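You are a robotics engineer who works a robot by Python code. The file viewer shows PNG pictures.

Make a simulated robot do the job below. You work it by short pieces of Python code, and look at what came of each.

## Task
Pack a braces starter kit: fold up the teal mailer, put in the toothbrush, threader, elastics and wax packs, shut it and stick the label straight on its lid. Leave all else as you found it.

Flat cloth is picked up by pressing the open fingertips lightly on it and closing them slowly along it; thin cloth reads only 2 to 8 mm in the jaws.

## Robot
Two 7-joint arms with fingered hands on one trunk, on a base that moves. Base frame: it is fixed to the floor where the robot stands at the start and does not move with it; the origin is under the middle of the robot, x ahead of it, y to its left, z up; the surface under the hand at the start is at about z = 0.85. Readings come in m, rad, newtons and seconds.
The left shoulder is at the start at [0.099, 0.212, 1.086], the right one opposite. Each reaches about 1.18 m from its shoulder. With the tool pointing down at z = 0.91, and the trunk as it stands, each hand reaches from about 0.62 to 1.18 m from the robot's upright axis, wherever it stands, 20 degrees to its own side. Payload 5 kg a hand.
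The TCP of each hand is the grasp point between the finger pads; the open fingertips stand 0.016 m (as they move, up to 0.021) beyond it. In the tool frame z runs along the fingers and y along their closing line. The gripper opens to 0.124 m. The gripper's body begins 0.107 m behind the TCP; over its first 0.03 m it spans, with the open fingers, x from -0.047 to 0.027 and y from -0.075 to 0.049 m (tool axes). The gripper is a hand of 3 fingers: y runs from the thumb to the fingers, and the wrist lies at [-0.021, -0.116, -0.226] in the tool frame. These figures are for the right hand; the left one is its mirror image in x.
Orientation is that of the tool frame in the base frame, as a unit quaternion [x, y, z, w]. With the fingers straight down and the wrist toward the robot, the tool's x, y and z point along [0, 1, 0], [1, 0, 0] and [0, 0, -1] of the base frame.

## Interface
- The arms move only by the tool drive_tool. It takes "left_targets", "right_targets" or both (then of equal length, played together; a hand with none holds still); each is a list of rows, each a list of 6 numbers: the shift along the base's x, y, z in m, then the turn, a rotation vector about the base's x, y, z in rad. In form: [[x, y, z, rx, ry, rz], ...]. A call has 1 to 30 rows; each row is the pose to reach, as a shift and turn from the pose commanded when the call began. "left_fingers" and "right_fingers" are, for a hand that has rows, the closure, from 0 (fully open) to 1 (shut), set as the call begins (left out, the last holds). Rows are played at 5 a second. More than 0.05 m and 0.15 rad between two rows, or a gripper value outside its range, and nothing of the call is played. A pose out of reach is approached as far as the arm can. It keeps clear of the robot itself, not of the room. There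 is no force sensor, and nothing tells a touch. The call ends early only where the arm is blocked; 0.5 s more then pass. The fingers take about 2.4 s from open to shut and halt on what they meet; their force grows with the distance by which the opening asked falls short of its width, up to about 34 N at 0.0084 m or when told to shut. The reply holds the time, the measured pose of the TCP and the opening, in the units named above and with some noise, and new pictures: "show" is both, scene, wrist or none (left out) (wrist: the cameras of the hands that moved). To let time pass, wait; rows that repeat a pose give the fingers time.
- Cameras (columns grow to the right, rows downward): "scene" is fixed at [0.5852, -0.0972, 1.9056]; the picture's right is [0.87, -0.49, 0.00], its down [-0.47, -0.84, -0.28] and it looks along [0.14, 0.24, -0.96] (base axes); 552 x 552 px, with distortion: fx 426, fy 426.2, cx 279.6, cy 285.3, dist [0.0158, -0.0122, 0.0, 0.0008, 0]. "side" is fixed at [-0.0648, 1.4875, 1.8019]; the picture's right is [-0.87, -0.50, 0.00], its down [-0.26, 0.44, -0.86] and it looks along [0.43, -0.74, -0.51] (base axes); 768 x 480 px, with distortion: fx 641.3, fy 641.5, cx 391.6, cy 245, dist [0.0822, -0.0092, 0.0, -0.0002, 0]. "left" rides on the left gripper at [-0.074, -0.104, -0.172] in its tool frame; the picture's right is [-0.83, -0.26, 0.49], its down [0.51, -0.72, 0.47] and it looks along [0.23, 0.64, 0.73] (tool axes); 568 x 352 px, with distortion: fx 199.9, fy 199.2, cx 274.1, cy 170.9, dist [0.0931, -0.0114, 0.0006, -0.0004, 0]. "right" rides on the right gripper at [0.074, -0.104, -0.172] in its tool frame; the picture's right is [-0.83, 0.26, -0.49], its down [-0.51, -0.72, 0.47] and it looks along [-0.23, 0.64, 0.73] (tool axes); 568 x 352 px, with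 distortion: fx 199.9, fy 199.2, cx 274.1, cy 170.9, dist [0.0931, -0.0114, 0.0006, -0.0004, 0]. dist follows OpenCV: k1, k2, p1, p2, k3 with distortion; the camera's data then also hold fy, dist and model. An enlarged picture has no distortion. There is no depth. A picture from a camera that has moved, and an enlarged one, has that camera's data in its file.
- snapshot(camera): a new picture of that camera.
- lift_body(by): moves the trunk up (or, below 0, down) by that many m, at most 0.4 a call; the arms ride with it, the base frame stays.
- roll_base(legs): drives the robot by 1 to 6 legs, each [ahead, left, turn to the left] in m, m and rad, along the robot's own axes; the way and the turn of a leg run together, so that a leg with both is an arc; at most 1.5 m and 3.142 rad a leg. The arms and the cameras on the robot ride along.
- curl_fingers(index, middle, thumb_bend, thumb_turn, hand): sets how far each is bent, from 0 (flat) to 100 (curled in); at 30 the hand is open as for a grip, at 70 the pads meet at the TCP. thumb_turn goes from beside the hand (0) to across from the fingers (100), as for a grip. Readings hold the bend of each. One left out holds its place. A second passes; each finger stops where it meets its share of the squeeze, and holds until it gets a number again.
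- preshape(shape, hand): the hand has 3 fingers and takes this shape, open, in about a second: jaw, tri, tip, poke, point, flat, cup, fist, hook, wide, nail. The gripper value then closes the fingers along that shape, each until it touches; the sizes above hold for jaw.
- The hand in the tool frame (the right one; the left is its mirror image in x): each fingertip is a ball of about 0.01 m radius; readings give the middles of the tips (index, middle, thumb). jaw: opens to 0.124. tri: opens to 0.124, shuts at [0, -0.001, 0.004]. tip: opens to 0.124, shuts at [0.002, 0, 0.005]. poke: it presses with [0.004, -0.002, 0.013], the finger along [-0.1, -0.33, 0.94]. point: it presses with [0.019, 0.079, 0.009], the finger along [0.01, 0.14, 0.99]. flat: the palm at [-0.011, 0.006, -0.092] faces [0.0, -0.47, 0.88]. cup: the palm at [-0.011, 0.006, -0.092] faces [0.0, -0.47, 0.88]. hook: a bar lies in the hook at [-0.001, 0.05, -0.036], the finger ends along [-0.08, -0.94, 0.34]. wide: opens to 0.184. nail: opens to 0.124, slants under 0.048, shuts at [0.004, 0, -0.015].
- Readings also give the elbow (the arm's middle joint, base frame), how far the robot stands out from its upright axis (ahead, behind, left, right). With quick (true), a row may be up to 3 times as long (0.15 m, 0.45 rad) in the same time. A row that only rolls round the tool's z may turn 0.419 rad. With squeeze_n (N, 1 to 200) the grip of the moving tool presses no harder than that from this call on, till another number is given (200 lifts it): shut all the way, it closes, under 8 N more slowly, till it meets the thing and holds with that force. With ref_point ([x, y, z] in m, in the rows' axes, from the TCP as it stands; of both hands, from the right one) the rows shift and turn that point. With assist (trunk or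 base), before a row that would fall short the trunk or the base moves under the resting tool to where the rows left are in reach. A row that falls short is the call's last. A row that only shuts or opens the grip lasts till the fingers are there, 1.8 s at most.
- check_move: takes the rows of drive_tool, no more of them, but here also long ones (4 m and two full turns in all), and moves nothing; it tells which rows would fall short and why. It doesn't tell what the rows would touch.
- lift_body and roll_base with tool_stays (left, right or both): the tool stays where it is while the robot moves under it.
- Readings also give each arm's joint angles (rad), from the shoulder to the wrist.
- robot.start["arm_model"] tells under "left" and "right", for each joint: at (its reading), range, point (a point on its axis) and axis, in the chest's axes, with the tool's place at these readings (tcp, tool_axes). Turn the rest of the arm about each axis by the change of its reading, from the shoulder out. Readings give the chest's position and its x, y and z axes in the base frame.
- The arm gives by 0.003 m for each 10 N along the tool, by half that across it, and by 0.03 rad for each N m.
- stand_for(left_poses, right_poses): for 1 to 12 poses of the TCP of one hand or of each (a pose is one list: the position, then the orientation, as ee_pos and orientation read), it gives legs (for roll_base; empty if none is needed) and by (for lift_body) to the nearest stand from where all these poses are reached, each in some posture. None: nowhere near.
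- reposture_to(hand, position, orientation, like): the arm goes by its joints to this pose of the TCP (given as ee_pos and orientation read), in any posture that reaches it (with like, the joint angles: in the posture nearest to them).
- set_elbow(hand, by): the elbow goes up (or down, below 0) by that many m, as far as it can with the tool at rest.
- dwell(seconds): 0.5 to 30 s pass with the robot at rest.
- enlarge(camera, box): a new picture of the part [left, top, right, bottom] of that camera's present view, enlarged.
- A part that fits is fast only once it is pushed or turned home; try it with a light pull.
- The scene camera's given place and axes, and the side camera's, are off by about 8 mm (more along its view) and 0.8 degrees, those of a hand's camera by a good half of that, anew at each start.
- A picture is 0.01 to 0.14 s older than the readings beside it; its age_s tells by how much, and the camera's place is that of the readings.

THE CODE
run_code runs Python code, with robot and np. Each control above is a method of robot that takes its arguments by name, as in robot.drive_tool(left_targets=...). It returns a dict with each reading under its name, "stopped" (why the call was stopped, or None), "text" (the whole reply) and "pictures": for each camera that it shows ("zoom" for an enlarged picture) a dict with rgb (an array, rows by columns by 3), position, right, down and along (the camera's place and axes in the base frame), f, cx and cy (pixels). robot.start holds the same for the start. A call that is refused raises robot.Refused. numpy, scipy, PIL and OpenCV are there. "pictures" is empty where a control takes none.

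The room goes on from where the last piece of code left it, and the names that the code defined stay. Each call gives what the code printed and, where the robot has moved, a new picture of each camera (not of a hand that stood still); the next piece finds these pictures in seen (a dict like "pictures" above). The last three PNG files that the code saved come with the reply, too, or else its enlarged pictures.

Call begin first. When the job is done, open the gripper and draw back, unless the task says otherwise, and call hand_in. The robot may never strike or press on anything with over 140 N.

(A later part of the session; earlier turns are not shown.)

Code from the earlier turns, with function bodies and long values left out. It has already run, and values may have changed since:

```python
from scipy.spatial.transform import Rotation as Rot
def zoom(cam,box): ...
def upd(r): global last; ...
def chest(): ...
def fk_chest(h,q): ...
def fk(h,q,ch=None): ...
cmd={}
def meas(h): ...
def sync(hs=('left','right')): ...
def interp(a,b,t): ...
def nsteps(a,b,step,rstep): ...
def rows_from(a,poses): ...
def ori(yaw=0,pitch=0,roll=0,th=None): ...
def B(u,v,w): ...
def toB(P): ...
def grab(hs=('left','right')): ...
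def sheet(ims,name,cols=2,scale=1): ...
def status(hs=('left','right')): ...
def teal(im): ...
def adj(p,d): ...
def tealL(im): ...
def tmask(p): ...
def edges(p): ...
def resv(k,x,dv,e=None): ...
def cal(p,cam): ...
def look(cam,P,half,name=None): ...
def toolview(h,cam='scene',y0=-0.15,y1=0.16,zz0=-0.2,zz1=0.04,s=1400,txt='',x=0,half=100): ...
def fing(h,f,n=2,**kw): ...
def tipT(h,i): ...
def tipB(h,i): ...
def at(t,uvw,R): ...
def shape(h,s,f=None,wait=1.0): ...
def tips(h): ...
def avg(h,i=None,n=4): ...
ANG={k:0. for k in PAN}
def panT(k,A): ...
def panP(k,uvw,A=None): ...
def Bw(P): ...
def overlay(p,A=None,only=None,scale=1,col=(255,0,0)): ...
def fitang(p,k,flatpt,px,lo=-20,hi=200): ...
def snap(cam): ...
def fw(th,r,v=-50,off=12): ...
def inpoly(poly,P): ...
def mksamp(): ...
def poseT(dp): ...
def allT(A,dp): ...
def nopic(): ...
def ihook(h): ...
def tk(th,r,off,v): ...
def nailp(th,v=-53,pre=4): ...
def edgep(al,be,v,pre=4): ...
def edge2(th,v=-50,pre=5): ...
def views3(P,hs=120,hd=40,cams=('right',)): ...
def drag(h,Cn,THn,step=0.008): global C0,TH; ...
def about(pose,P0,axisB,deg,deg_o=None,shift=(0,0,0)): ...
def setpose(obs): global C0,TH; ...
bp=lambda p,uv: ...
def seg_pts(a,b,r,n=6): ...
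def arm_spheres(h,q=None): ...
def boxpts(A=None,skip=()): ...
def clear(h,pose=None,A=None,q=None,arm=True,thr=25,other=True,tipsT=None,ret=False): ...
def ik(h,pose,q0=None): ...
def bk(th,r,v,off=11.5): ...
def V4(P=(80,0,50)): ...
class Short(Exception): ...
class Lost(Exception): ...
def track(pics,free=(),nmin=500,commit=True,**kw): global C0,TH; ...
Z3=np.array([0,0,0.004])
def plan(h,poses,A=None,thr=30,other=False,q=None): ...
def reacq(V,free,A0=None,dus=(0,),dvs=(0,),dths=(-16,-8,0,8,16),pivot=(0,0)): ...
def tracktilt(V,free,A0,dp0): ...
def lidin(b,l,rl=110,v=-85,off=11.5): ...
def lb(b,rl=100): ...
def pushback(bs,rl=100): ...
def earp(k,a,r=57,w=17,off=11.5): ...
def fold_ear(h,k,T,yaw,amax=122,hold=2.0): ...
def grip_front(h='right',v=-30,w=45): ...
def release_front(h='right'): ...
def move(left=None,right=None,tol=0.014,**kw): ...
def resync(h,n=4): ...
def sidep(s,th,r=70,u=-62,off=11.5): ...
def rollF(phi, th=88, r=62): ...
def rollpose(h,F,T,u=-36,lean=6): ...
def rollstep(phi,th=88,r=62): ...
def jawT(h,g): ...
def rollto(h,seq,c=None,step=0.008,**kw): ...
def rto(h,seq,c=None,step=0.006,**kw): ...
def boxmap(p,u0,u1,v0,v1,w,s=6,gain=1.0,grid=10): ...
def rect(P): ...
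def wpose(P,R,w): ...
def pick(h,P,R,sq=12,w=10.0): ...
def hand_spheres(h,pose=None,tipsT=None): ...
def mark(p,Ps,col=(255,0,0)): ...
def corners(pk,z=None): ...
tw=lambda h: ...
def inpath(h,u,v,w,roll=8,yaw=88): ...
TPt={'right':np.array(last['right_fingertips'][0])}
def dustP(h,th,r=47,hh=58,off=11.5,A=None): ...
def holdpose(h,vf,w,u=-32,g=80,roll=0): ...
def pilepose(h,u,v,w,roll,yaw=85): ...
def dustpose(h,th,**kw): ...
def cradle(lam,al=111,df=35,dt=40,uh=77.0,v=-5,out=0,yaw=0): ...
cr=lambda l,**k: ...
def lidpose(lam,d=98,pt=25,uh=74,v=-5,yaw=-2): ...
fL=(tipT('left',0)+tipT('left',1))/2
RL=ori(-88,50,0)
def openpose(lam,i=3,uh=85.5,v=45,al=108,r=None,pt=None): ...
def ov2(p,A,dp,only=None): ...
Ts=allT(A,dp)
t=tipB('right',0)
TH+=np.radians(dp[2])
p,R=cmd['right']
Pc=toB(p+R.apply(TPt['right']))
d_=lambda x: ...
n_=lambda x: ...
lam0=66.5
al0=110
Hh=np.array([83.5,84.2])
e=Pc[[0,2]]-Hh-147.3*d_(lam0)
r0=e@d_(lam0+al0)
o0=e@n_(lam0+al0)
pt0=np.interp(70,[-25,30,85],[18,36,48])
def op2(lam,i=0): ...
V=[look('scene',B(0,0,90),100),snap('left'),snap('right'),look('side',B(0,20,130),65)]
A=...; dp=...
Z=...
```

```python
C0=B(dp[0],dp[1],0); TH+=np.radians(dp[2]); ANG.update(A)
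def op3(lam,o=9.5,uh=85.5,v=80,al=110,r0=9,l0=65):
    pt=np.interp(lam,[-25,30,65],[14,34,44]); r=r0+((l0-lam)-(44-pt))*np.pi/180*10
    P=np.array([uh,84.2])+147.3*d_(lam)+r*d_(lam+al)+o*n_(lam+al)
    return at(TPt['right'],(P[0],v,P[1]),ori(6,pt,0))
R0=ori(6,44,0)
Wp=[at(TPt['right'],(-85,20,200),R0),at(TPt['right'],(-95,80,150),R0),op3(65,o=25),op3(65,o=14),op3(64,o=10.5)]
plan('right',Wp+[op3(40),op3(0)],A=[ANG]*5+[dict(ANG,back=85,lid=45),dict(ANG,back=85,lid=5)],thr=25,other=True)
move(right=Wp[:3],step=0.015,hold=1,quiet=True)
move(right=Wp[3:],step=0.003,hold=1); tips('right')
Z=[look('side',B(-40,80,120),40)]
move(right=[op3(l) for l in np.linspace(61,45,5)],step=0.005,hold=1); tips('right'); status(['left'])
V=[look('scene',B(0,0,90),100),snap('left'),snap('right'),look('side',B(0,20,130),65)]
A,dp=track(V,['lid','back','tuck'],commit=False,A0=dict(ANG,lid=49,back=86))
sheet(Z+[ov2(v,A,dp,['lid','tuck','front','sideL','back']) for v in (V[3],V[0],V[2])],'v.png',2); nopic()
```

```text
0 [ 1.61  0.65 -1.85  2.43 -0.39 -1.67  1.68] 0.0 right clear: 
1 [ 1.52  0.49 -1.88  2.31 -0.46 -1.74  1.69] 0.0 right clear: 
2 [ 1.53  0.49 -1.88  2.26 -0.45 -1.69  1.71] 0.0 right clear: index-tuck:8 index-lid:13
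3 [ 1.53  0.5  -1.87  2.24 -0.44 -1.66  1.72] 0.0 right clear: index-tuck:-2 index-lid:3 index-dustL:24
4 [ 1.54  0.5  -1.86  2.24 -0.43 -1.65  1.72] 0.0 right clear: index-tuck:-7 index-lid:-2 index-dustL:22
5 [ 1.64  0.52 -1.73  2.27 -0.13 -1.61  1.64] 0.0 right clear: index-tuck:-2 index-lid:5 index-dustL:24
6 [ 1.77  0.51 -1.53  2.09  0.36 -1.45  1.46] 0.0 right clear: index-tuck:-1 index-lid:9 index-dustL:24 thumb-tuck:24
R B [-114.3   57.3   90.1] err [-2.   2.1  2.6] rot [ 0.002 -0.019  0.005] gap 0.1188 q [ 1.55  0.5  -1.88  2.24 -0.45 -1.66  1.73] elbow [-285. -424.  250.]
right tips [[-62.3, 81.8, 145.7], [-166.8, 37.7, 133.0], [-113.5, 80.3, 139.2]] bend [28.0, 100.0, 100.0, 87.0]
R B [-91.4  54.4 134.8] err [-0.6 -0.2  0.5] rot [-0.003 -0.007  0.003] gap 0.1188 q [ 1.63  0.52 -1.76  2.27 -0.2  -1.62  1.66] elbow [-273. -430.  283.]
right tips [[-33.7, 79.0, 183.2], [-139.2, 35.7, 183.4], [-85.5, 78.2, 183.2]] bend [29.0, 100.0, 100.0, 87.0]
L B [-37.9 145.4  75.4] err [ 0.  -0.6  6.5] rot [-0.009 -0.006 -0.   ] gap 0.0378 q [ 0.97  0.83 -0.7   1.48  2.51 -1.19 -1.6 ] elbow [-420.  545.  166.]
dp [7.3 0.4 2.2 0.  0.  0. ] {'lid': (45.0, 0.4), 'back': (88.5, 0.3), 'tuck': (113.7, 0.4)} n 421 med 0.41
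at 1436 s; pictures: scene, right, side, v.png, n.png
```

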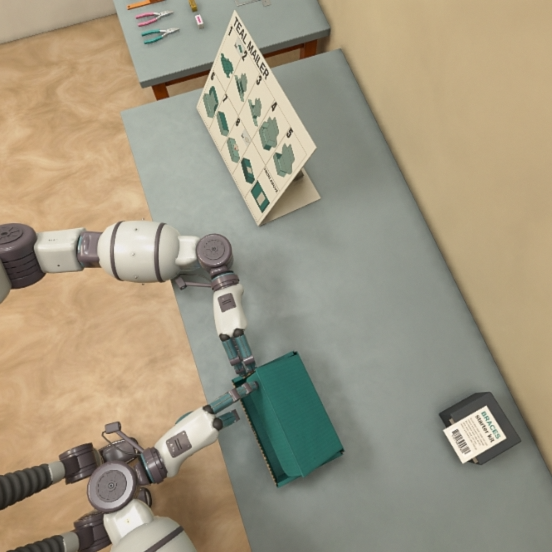

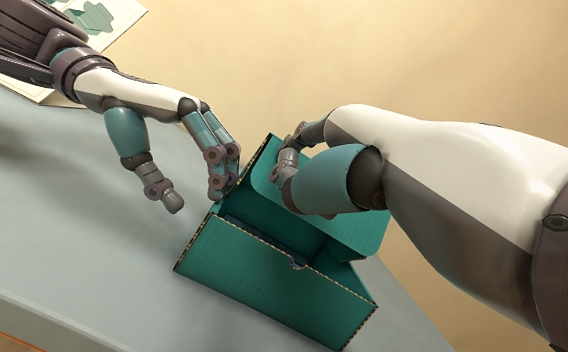

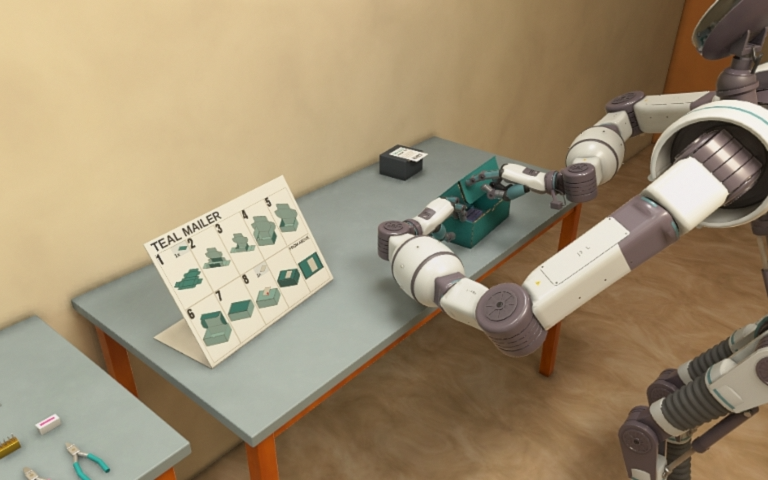

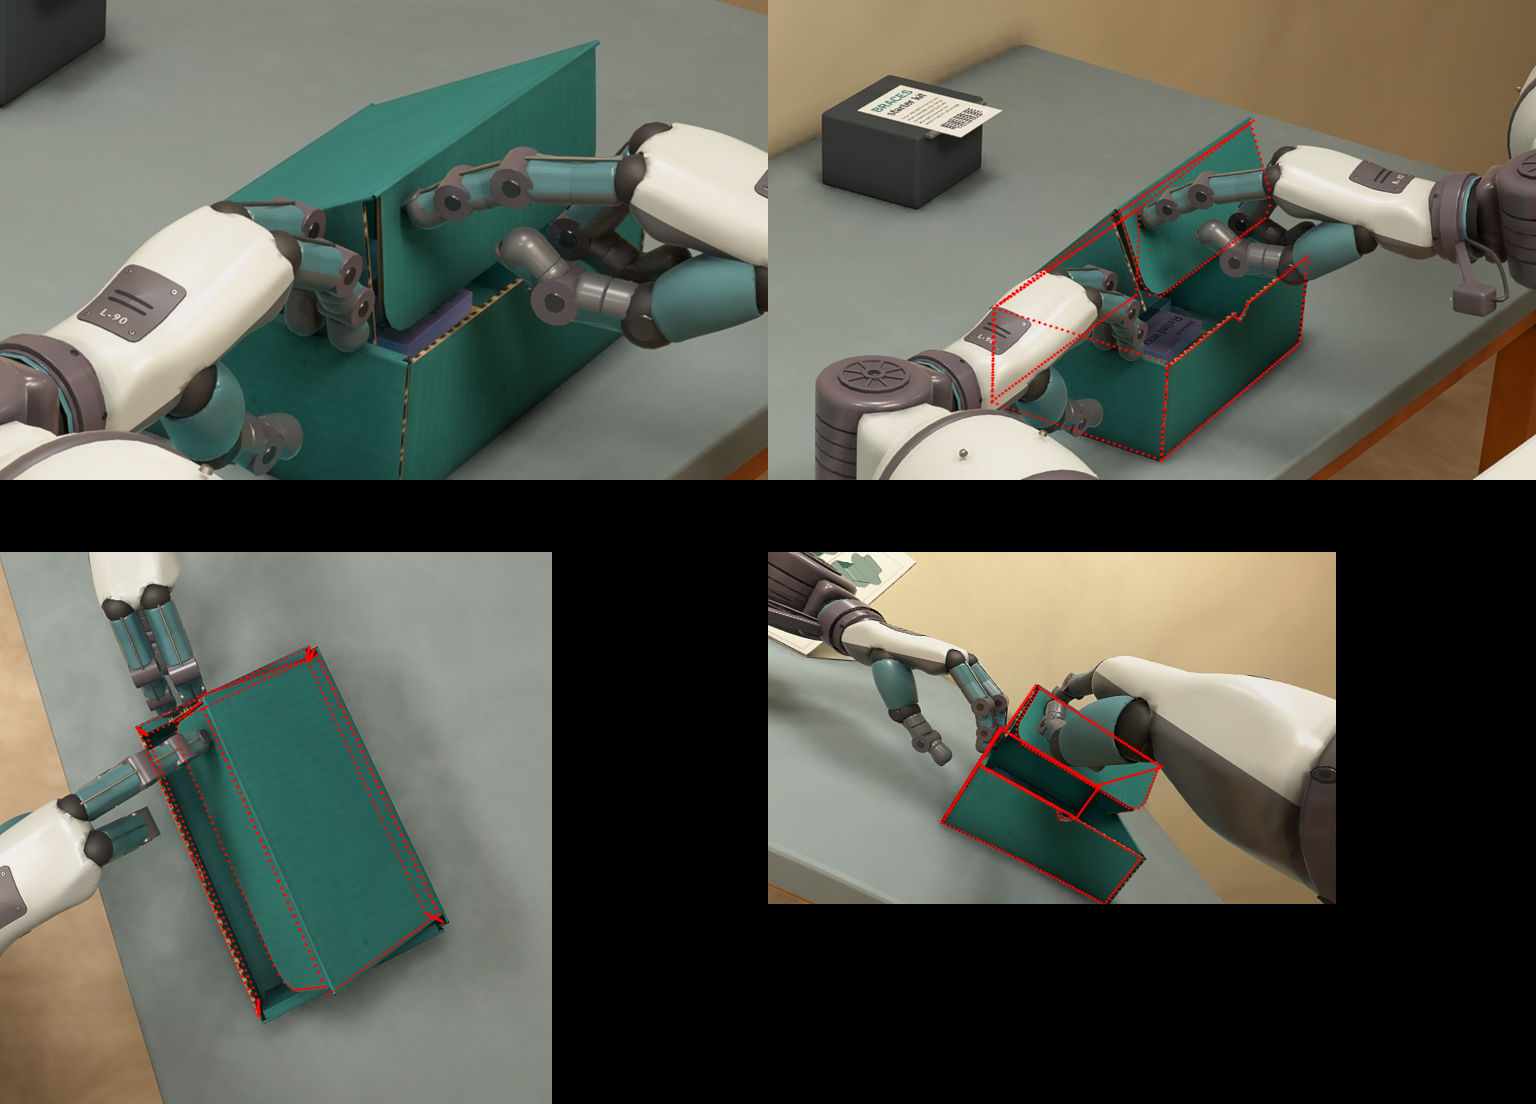

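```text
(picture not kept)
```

```python
C0=B(dp[0],dp[1],0); TH+=np.radians(dp[2]); ANG.update(A)
def cont_open(l1,extra=2.0,uh=80.5,al=113):
    lam=ANG['lid']+ANG['back']-90; p,R=cmd['right']; Pc=toB(p+R.apply(TPt['right'])); Hh=np.array([uh,84.4])
    e=Pc[[0,2]]-Hh-147.3*d_(lam); r0=e@d_(lam+al); o0=e@n_(lam+al); print('lam',round(lam,1),'r',round(r0,1),'o',round(o0,1))
    Ws=[]; n=int(abs(lam-l1)/4)+1
    for j in range(1,n+1):
        l=lam+(l1-lam)*j/n; dpt=(lam-l)*0.3; r=r0+((lam-l)-dpt)*np.pi/180*10
        P=Hh+147.3*d_(l)+r*d_(l+al)+(o0-extra*j/n)*n_(l+al)
        Ws.append(at(TPt['right'],(P[0],Pc[1],P[1]),Rot.from_rotvec((B(0,1000,0)-C0)*np.radians(dpt))*R))
    move(right=Ws,step=0.006,hold=1); tips('right'); status(['left'])
cont_open(20)
V=[look('scene',B(0,0,90),100),snap('left'),snap('right'),look('side',B(20,20,140),70)]
A,dp=track(V,['lid','back','tuck'],commit=False,A0=dict(ANG,lid=21))
sheet([ov2(v,A,dp,['lid','tuck','front','sideL','back']) for v in V],'v.png',2); nopic()
```

```text
lam 43.5 r 14.8 o 10.5
R B [-54.5  58.2 178.3] err [-0.8  0.2  1.4] rot [-0.001 -0.011  0.001] gap 0.1188 q [ 1.72  0.52 -1.64  2.22  0.08 -1.54  1.59] elbow [-284. -420.  326.]
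right tips [[9.7, 81.9, 220.0], [-96.8, 41.3, 232.2], [-41.9, 81.6, 225.6]] bend [28.0, 100.0, 100.0, 87.0]
L B [-39.1 146.3  75.6] err [ 0.6 -0.9  6.7] rot [-0.011 -0.005  0.001] gap 0.0377 q [ 0.97  0.83 -0.7   1.48  2.51 -1.19 -1.6 ] elbow [-405.  561.  166.]
dp [0.4 1.  0.3 0.  0.  0. ] {'lid': (7.2, 0.5), 'back': (97.1, 0.3), 'tuck': (120.4, 0.3)} n 463 med 0.52
at 1439 s; pictures: scene, right, side, v.png, n.png
```

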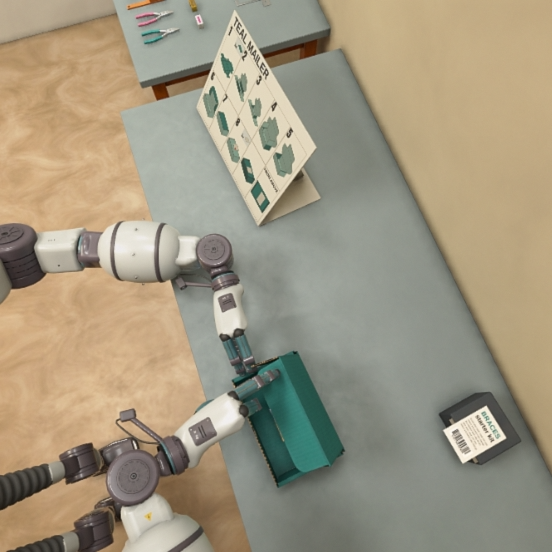

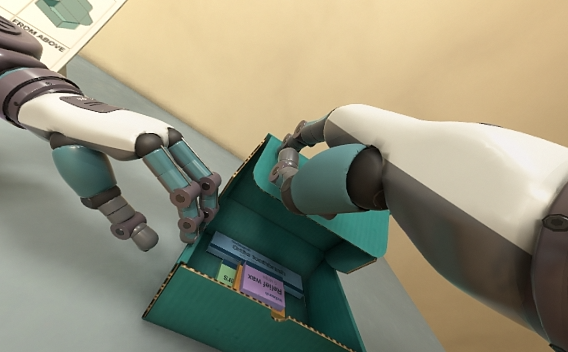

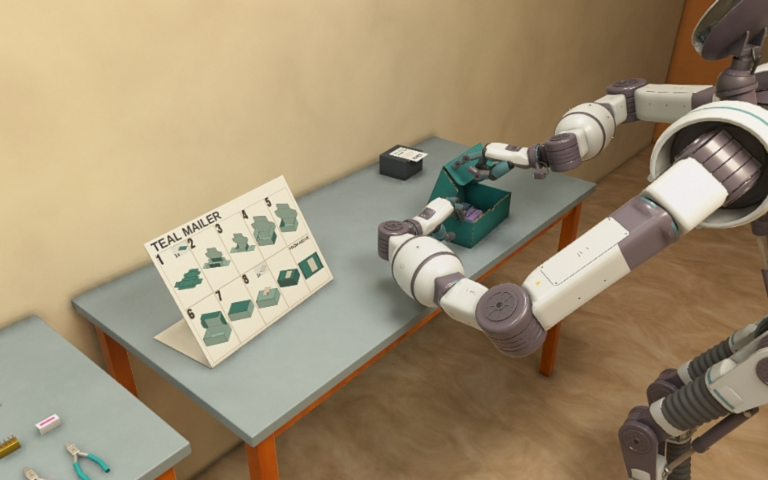

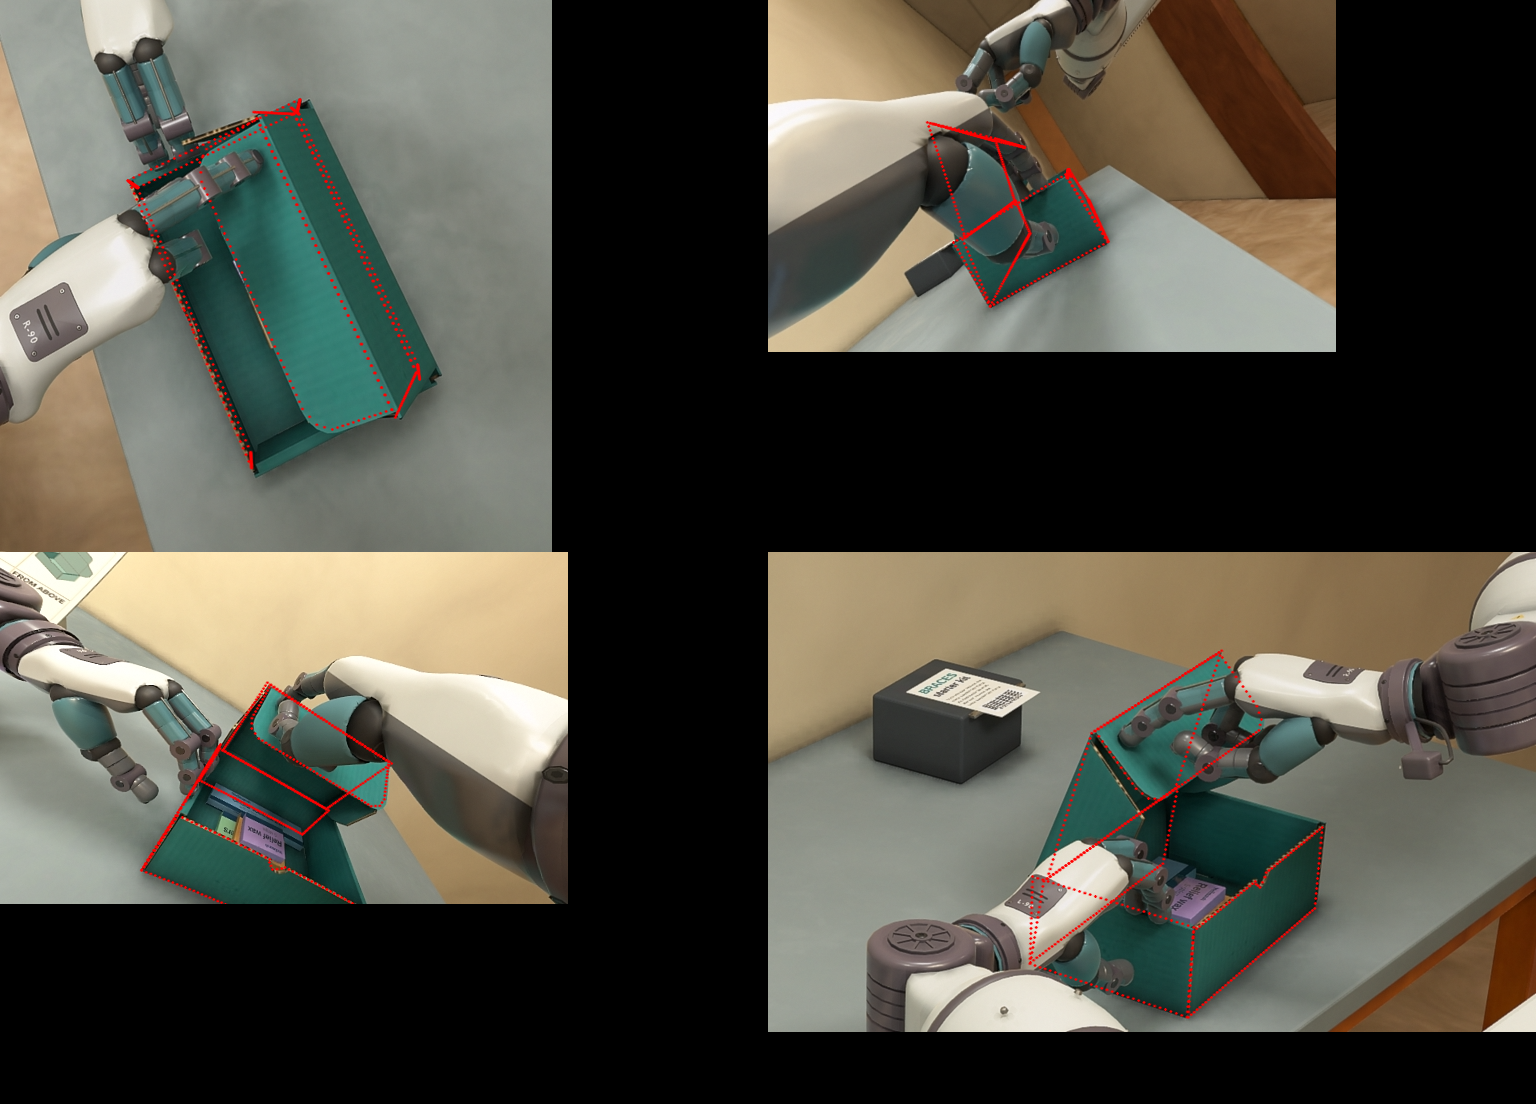

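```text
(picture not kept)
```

```python
A,dp=track(V,['lid','tuck','dustL','dustR'],commit=False,A0=dict(ANG,lid=23,back=86.5,tuck=115,dustL=83),rng=(5,4,2.5,2))
C0=B(dp[0],dp[1],0); TH+=np.radians(dp[2]); ANG.update(A)
cont_open(-18,extra=1.5,uh=83,al=ANG['tuck'])
V=[look('scene',B(40,0,120),110),snap('left'),snap('right'),look('side',B(50,20,140),75)]
A,dp=track(V,['lid','tuck','dustL','dustR'],commit=False,A0=dict(ANG,lid=-15))
sheet([ov2(v,A,dp,['lid','tuck','front','sideL','back','dustL','dustR']) for v in V],'v.png',2); nopic()
```

```text
dp [ 0.6 -3.   0.3  0.   0.   0. ] {'lid': (22.9, 0.1), 'tuck': (112.1, 0.2), 'dustL': (82.3, 0.2), 'dustR': (104.0, 0.3)} n 510 med 0.58
lam 19.4 r 21.4 o 10.4
R B [ 30.6  60.7 205.1] err [ 0.3 -0.5  0.2] rot [-0.002 -0.005  0.003] gap 0.1188 q [ 1.8   0.48 -1.52  1.97  0.45 -1.37  1.43] elbow [-271. -405.  366.]
right tips [[102.1, 82.8, 232.2], [-0.2, 44.0, 266.5], [52.5, 84.2, 248.8]] bend [28.0, 100.0, 100.0, 87.0]
L B [-39.1 149.6  75.8] err [ 0.4 -0.8  6.9] rot [-0.011 -0.007 -0.002] gap 0.0374 q [ 0.97  0.83 -0.7   1.47  2.51 -1.19 -1.6 ] elbow [-406.  566.  165.]
dp [ 0.6  1.2 -0.2  0.   0.   0. ] {'lid': (-13.6, 0.1), 'tuck': (113.7, 0.2), 'dustL': (81.7, 0.2), 'dustR': (103.2, 0.2)} n 523 med 0.43
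at 1444 s; pictures: scene, right, side, v.png, n.png
```

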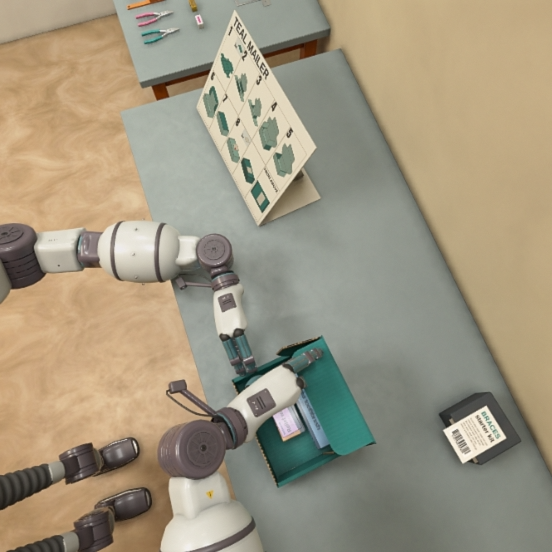

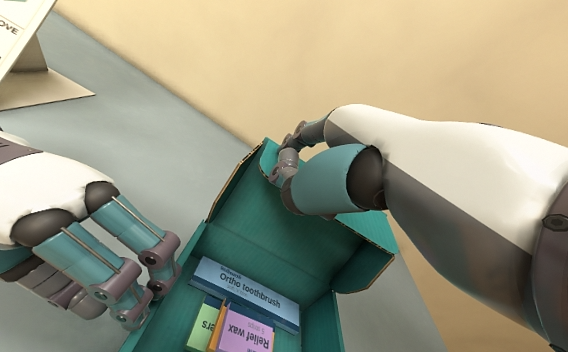

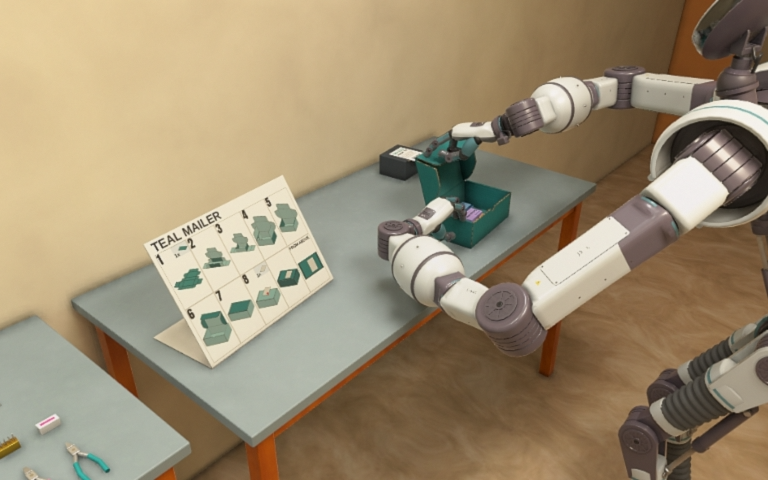

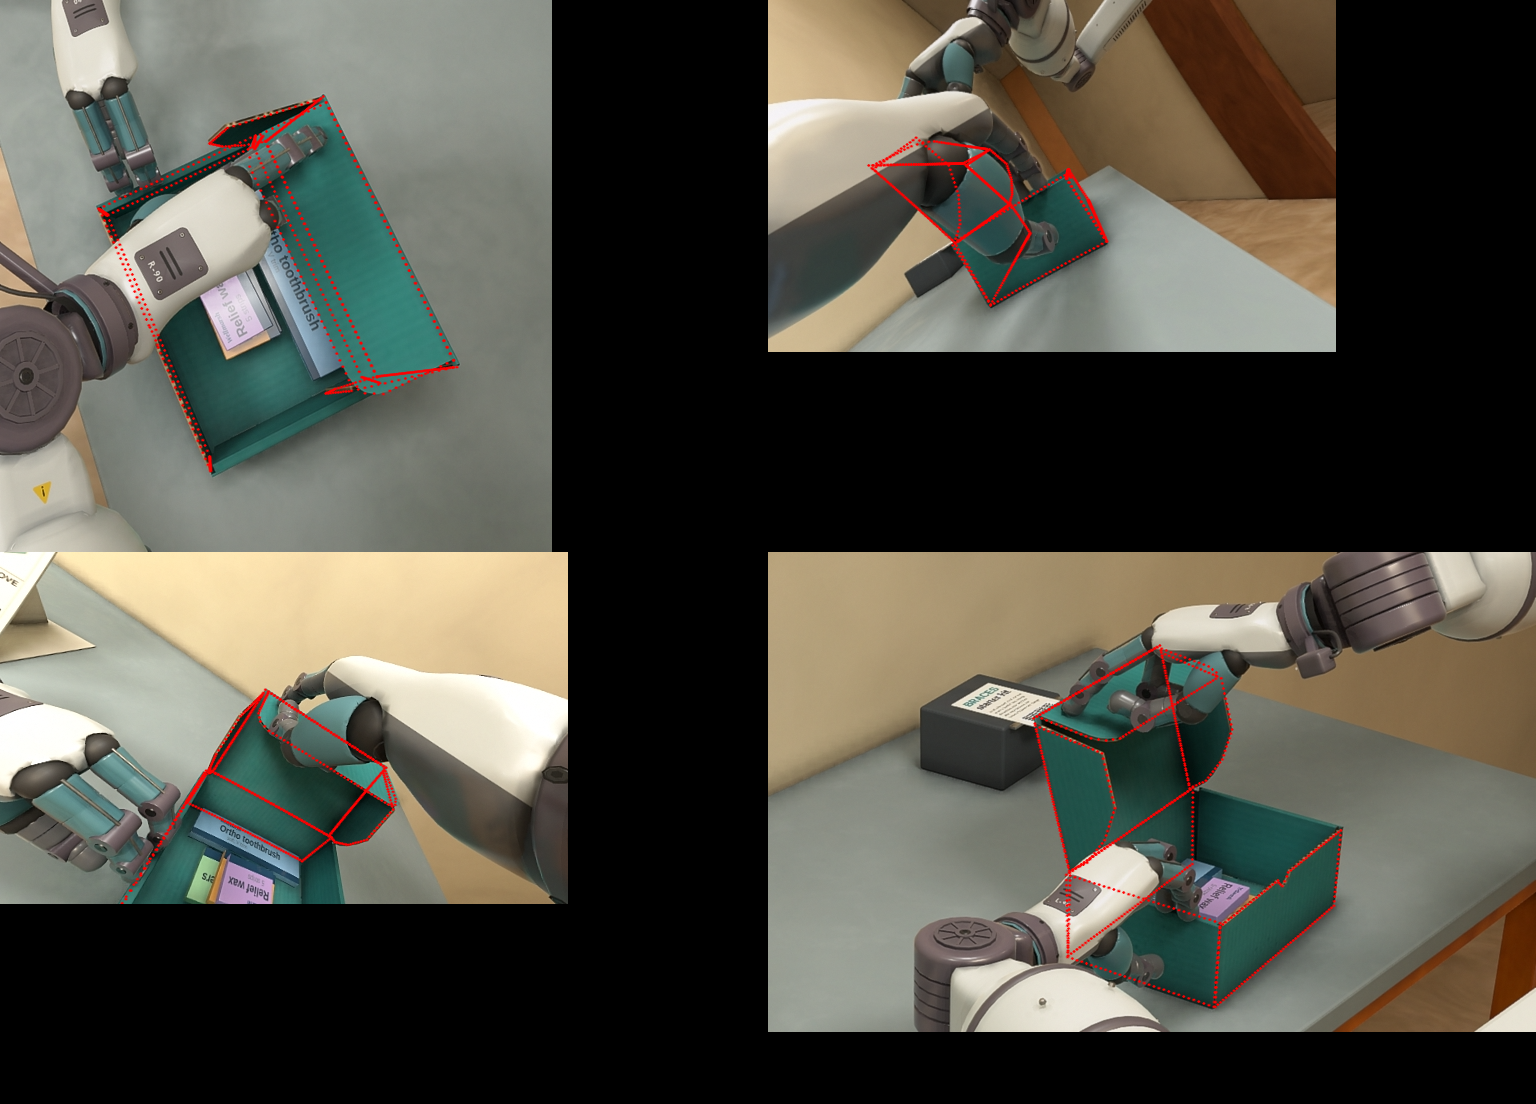

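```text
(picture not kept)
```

```python
C0=B(dp[0],dp[1],0); TH+=np.radians(dp[2]); ANG.update(A)
cont_open(-24,extra=0.3,uh=83,al=ANG['tuck'])
upd(robot.dwell(seconds=10))
p,R=cmd['right']; up=np.array([0,0,1.]); fwd=(B(1000,0,0)-C0)
move(right=[(p-0.012*fwd+0.008*up,R),(p-0.025*fwd+0.03*up,R)],step=0.004,quiet=True)
move(right=[(p-0.15*fwd+0.06*up-0.06*(B(0,1000,0)-C0),R)],step=0.02,hold=2,quiet=True)
V=[look('scene',B(40,0,120),110),snap('left'),snap('right'),look('side',B(50,20,140),75)]
best=None
for l0 in (-20,-10,0,10):
    A,dp=track(V,['lid','tuck','dustL','dustR'],commit=False,A0=dict(ANG,lid=l0,tuck=108))
sheet([v for v in V],'v.png',2); nopic()
```

```text
lam -17.1 r 24.2 o 9.1
R B [ 46.1  58.9 205.1] err [ 0.8 -1.2  1.1] rot [-0.006 -0.005  0.003] gap 0.0001 q [ 1.81  0.47 -1.51  1.92  0.5  -1.34  1.38] elbow [-264. -398.  367.]
right tips [[118.8, 81.9, 229.3], [17.6, 42.4, 267.6], [69.5, 82.6, 247.9]] bend [28.0, 100.0, 100.0, 87.0]
L B [-39.9 148.2  75.5] err [ 0.6 -0.9  6.6] rot [-0.009 -0.004  0.001] gap 0.0381 q [ 0.97  0.83 -0.7   1.47  2.51 -1.19 -1.6 ] elbow [-408.  563.  165.]
dp [-0.7  0.6 -0.1  0.   0.   0. ] {'lid': (-5.3, 0.1), 'tuck': (106.5, 0.2), 'dustL': (81.9, 0.2), 'dustR': (105.3, 0.2)} n 683 med 0.45
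dp [-0.6  0.6 -0.1  0.   0.   0. ] {'lid': (-5.3, 0.1), 'tuck': (106.5, 0.2), 'dustL': (81.9, 0.2), 'dustR': (105.3, 0.2)} n 682 med 0.42
dp [-0.7  0.6 -0.1  0.   0.   0. ] {'lid': (-5.3, 0.1), 'tuck': (106.5, 0.2), 'dustL': (81.9, 0.2), 'dustR': (105.3, 0.2)} n 682 med 0.44
dp [-0.9  2.9  0.2  0.   0.   0. ] {'lid': (-1.8, 0.1), 'tuck': (104.1, 0.4), 'dustL': (84.9, 0.3), 'dustR': (90.3, 0.5)} n 505 med 0.56
at 1460 s; pictures: scene, right, side, v.png, n.png
```

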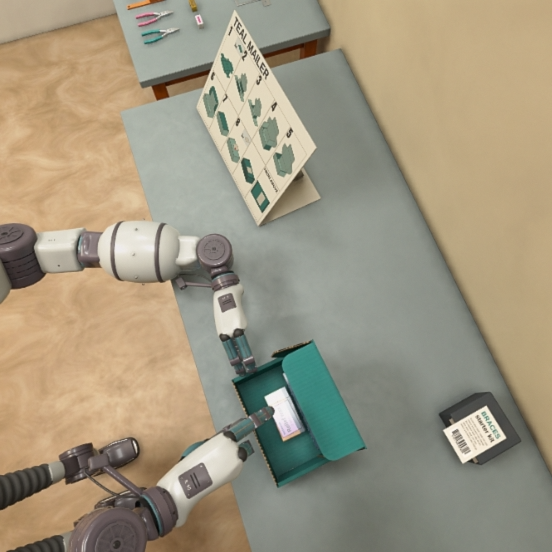

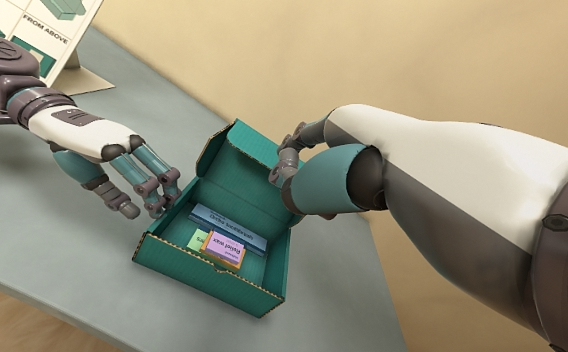

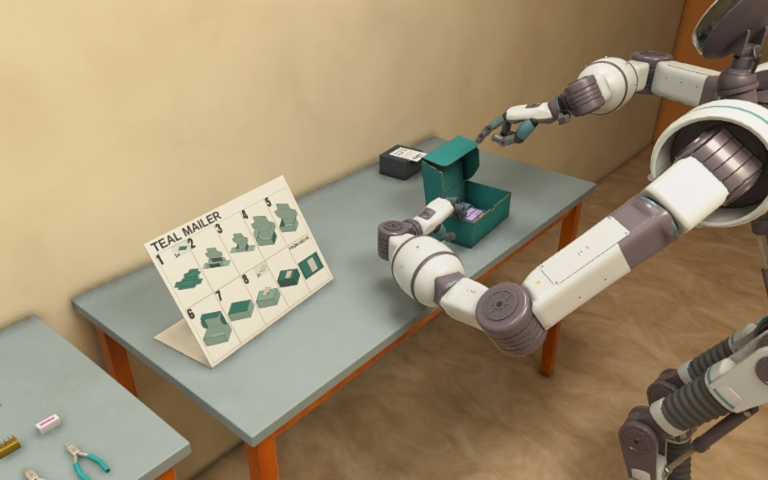

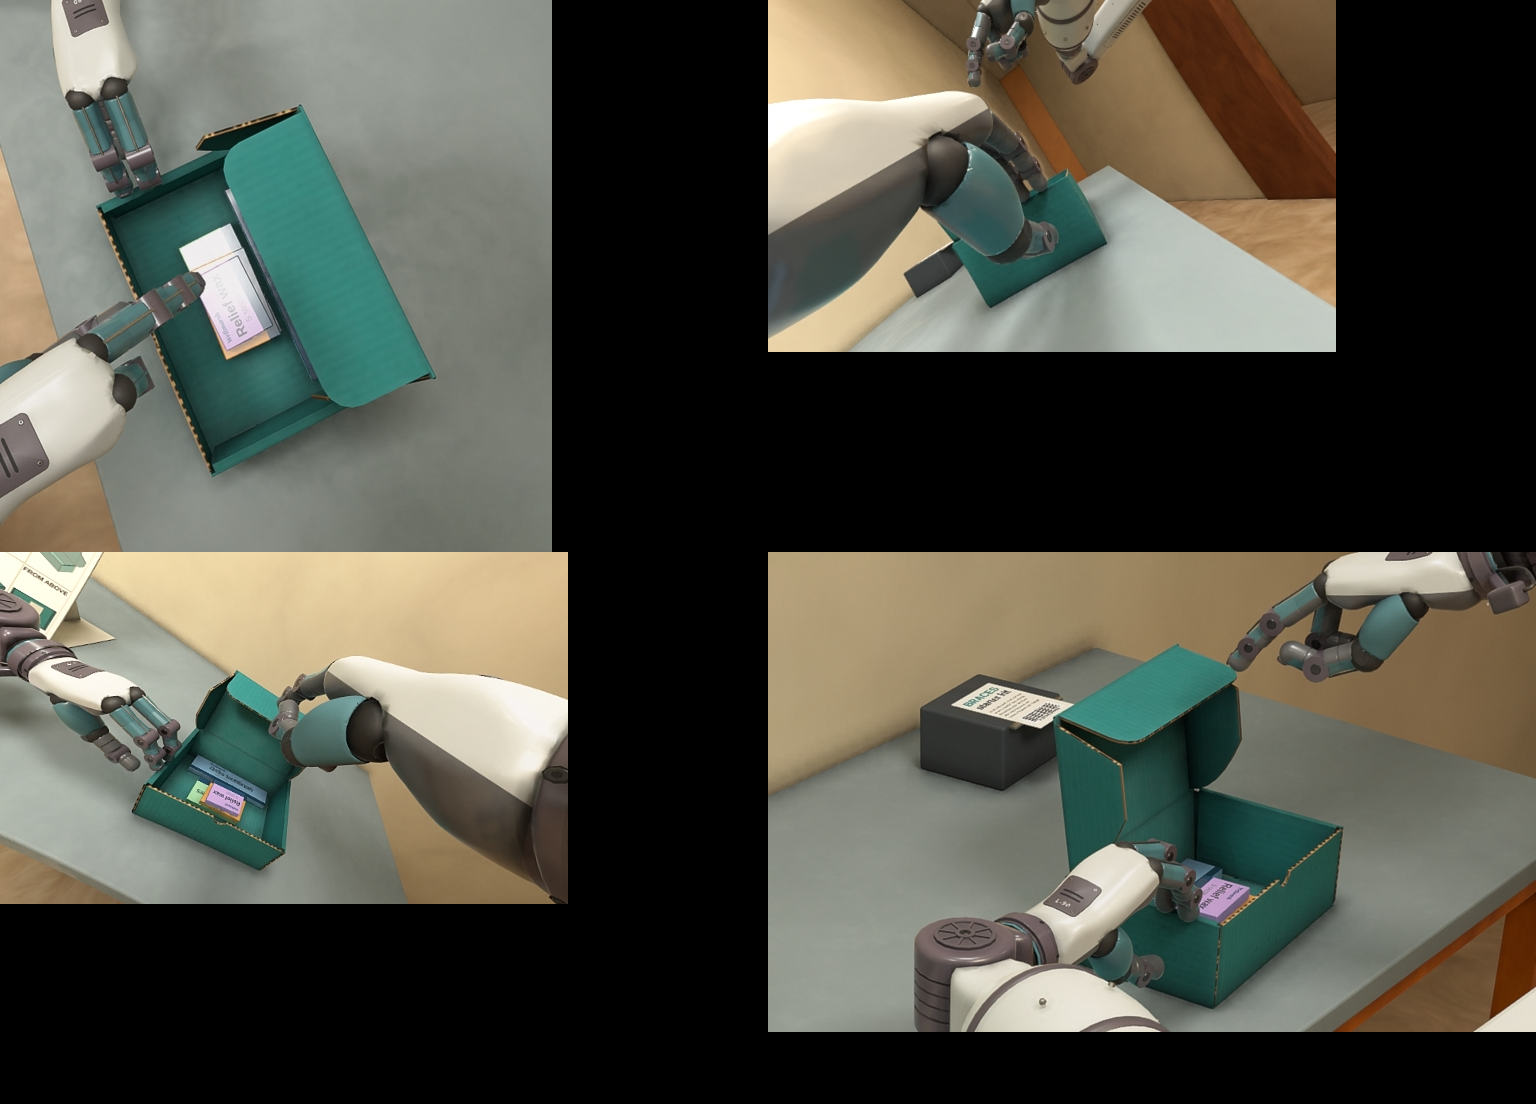

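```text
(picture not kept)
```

```python
A,dp=track(V,['lid','tuck','dustL','dustR'],commit=True,A0=dict(ANG,lid=-5.3,tuck=106.5))
p,R=cmd['left']
move(left=[(p+[0,0,0.015],R),at(fL,(-40,150,150),RL)],step=0.008,quiet=True)
fing('left',0.516,4)
HP=[holdpose('left',82,130,u=-38),holdpose('left',82,60,u=-38),holdpose('left',82,14,u=-38)]
plan('left',HP,thr=25,other=True)
def pinchpose(al,pt,lam=-9,r=52,v=-30,out=0,uh=83.4):
    P=np.array([uh,84.4])+147.3*d_(lam)+(r+out)*d_(lam+al)
    return at(Z3,(P[0],v,P[1]),ori(0,pt,0))
print('right')
PP=[pinchpose(106.5,80,out=60),pinchpose(106.5,80),pinchpose(80,50),pinchpose(50,22)]
for ps,al in zip(PP,(106.5,106.5,80,50)):
    q,e,er=ik('right',ps,None); print(np.round(q,2),round(e,1),end=' ')
    clear('right',ps,dict(ANG,tuck=al),q=q,thr=30,other=HP[-1],tipsT=[np.array([0.009,0.03,0.004]),np.array([-0.016,0.03,0.005]),np.array([0,-0.03,0.003])])
print(robot.check_move(right_targets=rows_from(cmd['right'],PP))['text'][:500])
```

```text
dp [-0.7  0.6 -0.1  0.   0.   0. ] {'lid': (-5.3, 0.1), 'tuck': (106.5, 0.2), 'dustL': (81.9, 0.2), 'dustR': (105.3, 0.2)} n 682 med 0.44
0 [ 1.43  0.81 -0.97  1.79  1.58 -1.37 -0.63] 0.0 left clear: 
1 [ 1.35  0.8  -1.01  1.76  1.53 -1.29 -0.69] 0.0 left clear: middle-inL:17 index-front:18 index-inL:18 middle-topL:21 index-topL:23 middle-sideL:24
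2 [ 1.3   0.79 -1.03  1.73  1.49 -1.24 -0.73] 0.0 left clear: index-base:1 middle-base:2 index-table:3 middle-table:3 thumb-table:8 index-front:16 middle-inL:17 index-inL:19 thumb-topL:19 thumb-sideL:20 thumb-efL:22 palm-inL:23 middle-sideL:24 palm-dustL:24 palm-topL:24
right
[ 1.72  0.59 -2.    2.06 -0.94 -1.69  1.94] 0.0 right clear: middle-tuck:27 index-tuck:28
[ 1.75  0.56 -1.97  1.93 -0.88 -1.6   2.01] 0.0 right clear: thumb-tuck:9 middle-tuck:17 index-tuck:18
[ 1.75  0.66 -1.63  2.1  -0.21 -1.36  1.64] 0.0 right clear: thumb-tuck:8 index-tuck:17 middle-tuck:17
[ 1.88  0.61 -1.47  1.95  0.54 -1.34  1.33] 0.0 right clear: thumb-tuck:8 index-tuck:18 middle-tuck:18
every row is in reach
right fingertips at the last pose, as now bent (base frame): [[0.742, -0.143, 1.152], [0.633, -0.167, 1.184], [0.693, -0.135, 1.167]]
at 1464 s; pictures: scene, left, side
```

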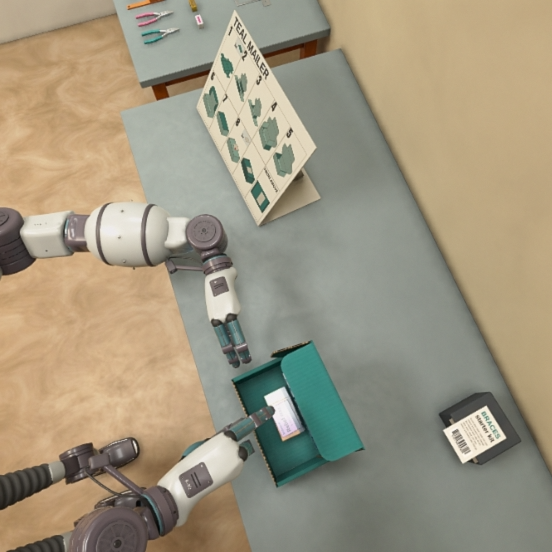

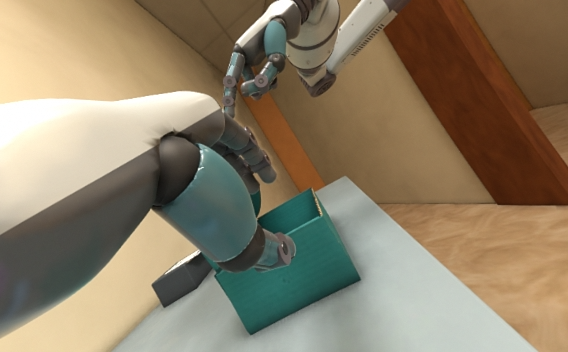

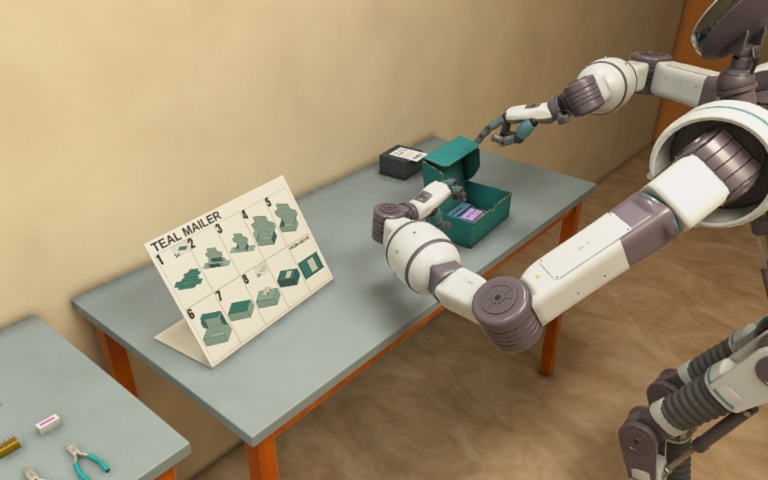

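```python
move(right=at(Z3,(-70,-40,235),ori(0,70,0)),quiet=True)
shape('right','jaw',0.68)
move(left=HP[:2],step=0.015,quiet=True)
move(left=[holdpose('left',82,18,u=-38),holdpose('left',82,12,u=-38)],step=0.005,hold=1); tips('left')
move(left=holdpose('left',82,7.5,u=-38),step=0.002,hold=1); tips('left')
move(right=PP[0],step=0.015,hold=1); tips('right')
V=[look('scene',B(40,0,120),110),snap('left'),snap('right'),look('side',B(50,20,140),75)]
A,dp=track(V,['lid','tuck'],commit=False)
sheet(V,'v.png',2); nopic()
```

```text
L B [-38.8 119.8  22.1] err [-0.8 -1.7  2.1] rot [-0.001 -0.     0.003] gap 0.0596 q [ 1.42  0.83 -1.21  1.73  1.57 -1.13 -0.73] elbow [-314.  550.  270.]
left tips [[-47.7, 80.3, 13.9], [-24.5, 82.0, 14.1], [-38.3, 161.0, 22.2]] bend [51.0, 51.0, 50.0, 100.0]
L B [-38.9 119.7  21.2] err [-0.9 -1.8  5.7] rot [-0.015  0.004  0.003] gap 0.059 q [ 1.42  0.83 -1.2   1.72  1.58 -1.13 -0.74] elbow [-312.  551.  268.]
left tips [[-47.8, 82.1, 13.5], [-24.6, 81.7, 13.7], [-38.4, 160.9, 20.8]] bend [51.0, 51.0, 50.0, 100.0]
R B [ -8.6 -30.4 214.1] err [-0.1 -0.4 -1.9] rot [ 0.003  0.001 -0.003] gap 0.0381 q [ 1.61  0.62 -1.87  2.05 -1.   -1.61  1.89] elbow [-332. -461.  284.]
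right tips [[1.3, -21.0, 241.1], [1.9, -45.5, 241.7], [-9.6, -30.4, 183.5]] bend [57.0, 57.0, 58.0, 100.0]
dp [-0.6  0.7 -0.1  0.   0.   0. ] {'lid': (-4.0, 0.1), 'tuck': (105.8, 0.1)} n 498 med 0.39
at 1480 s; pictures: scene, right, left, side, v.png, n.png
```

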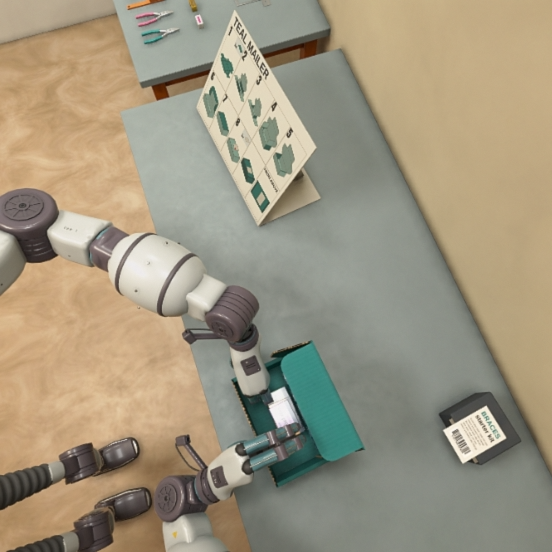

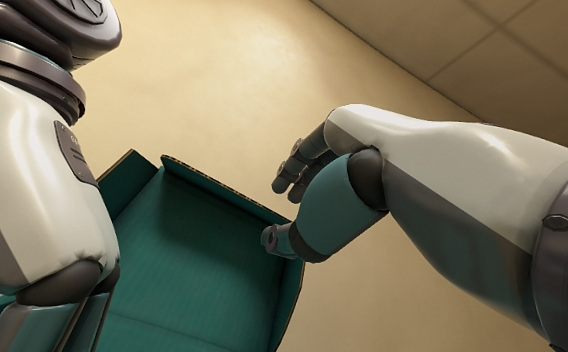

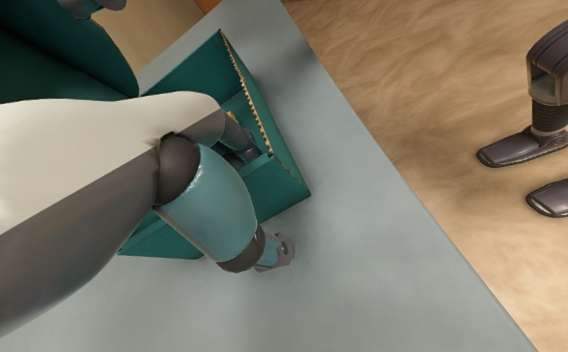

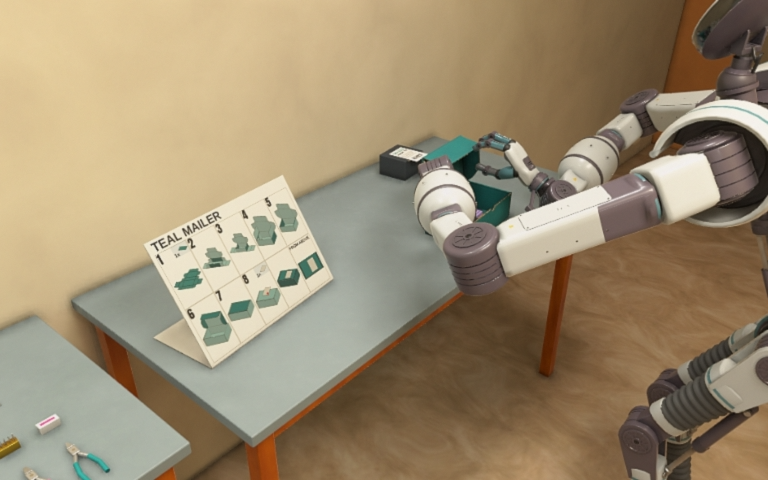

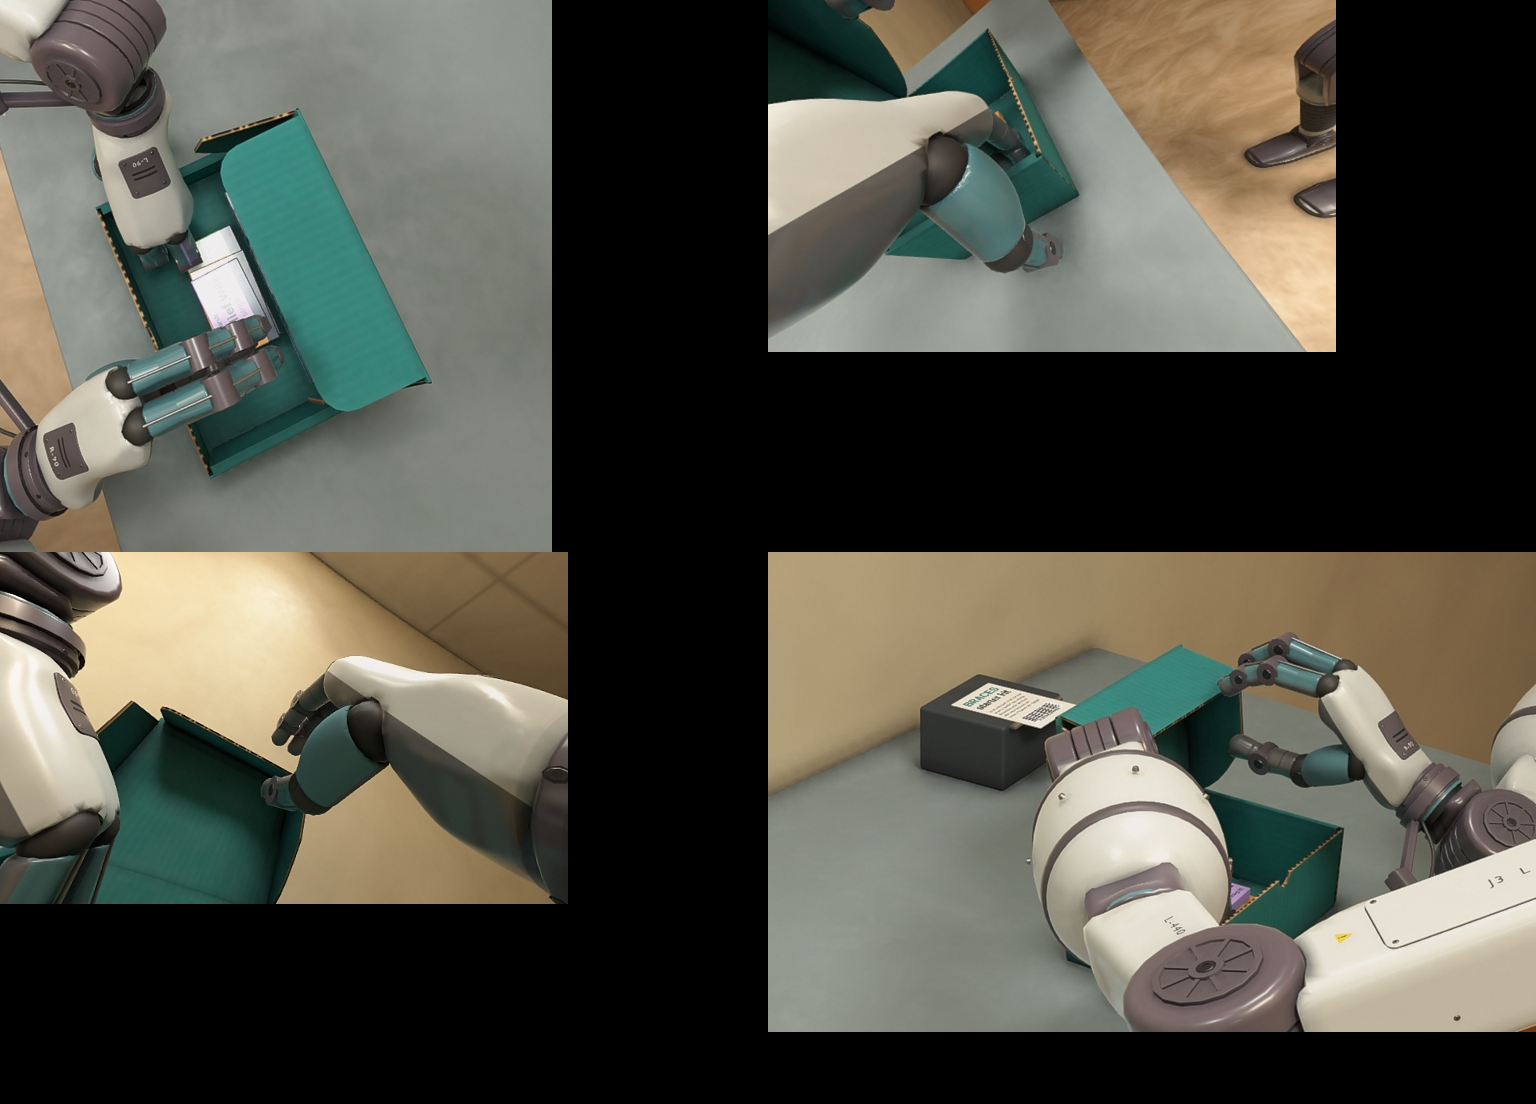

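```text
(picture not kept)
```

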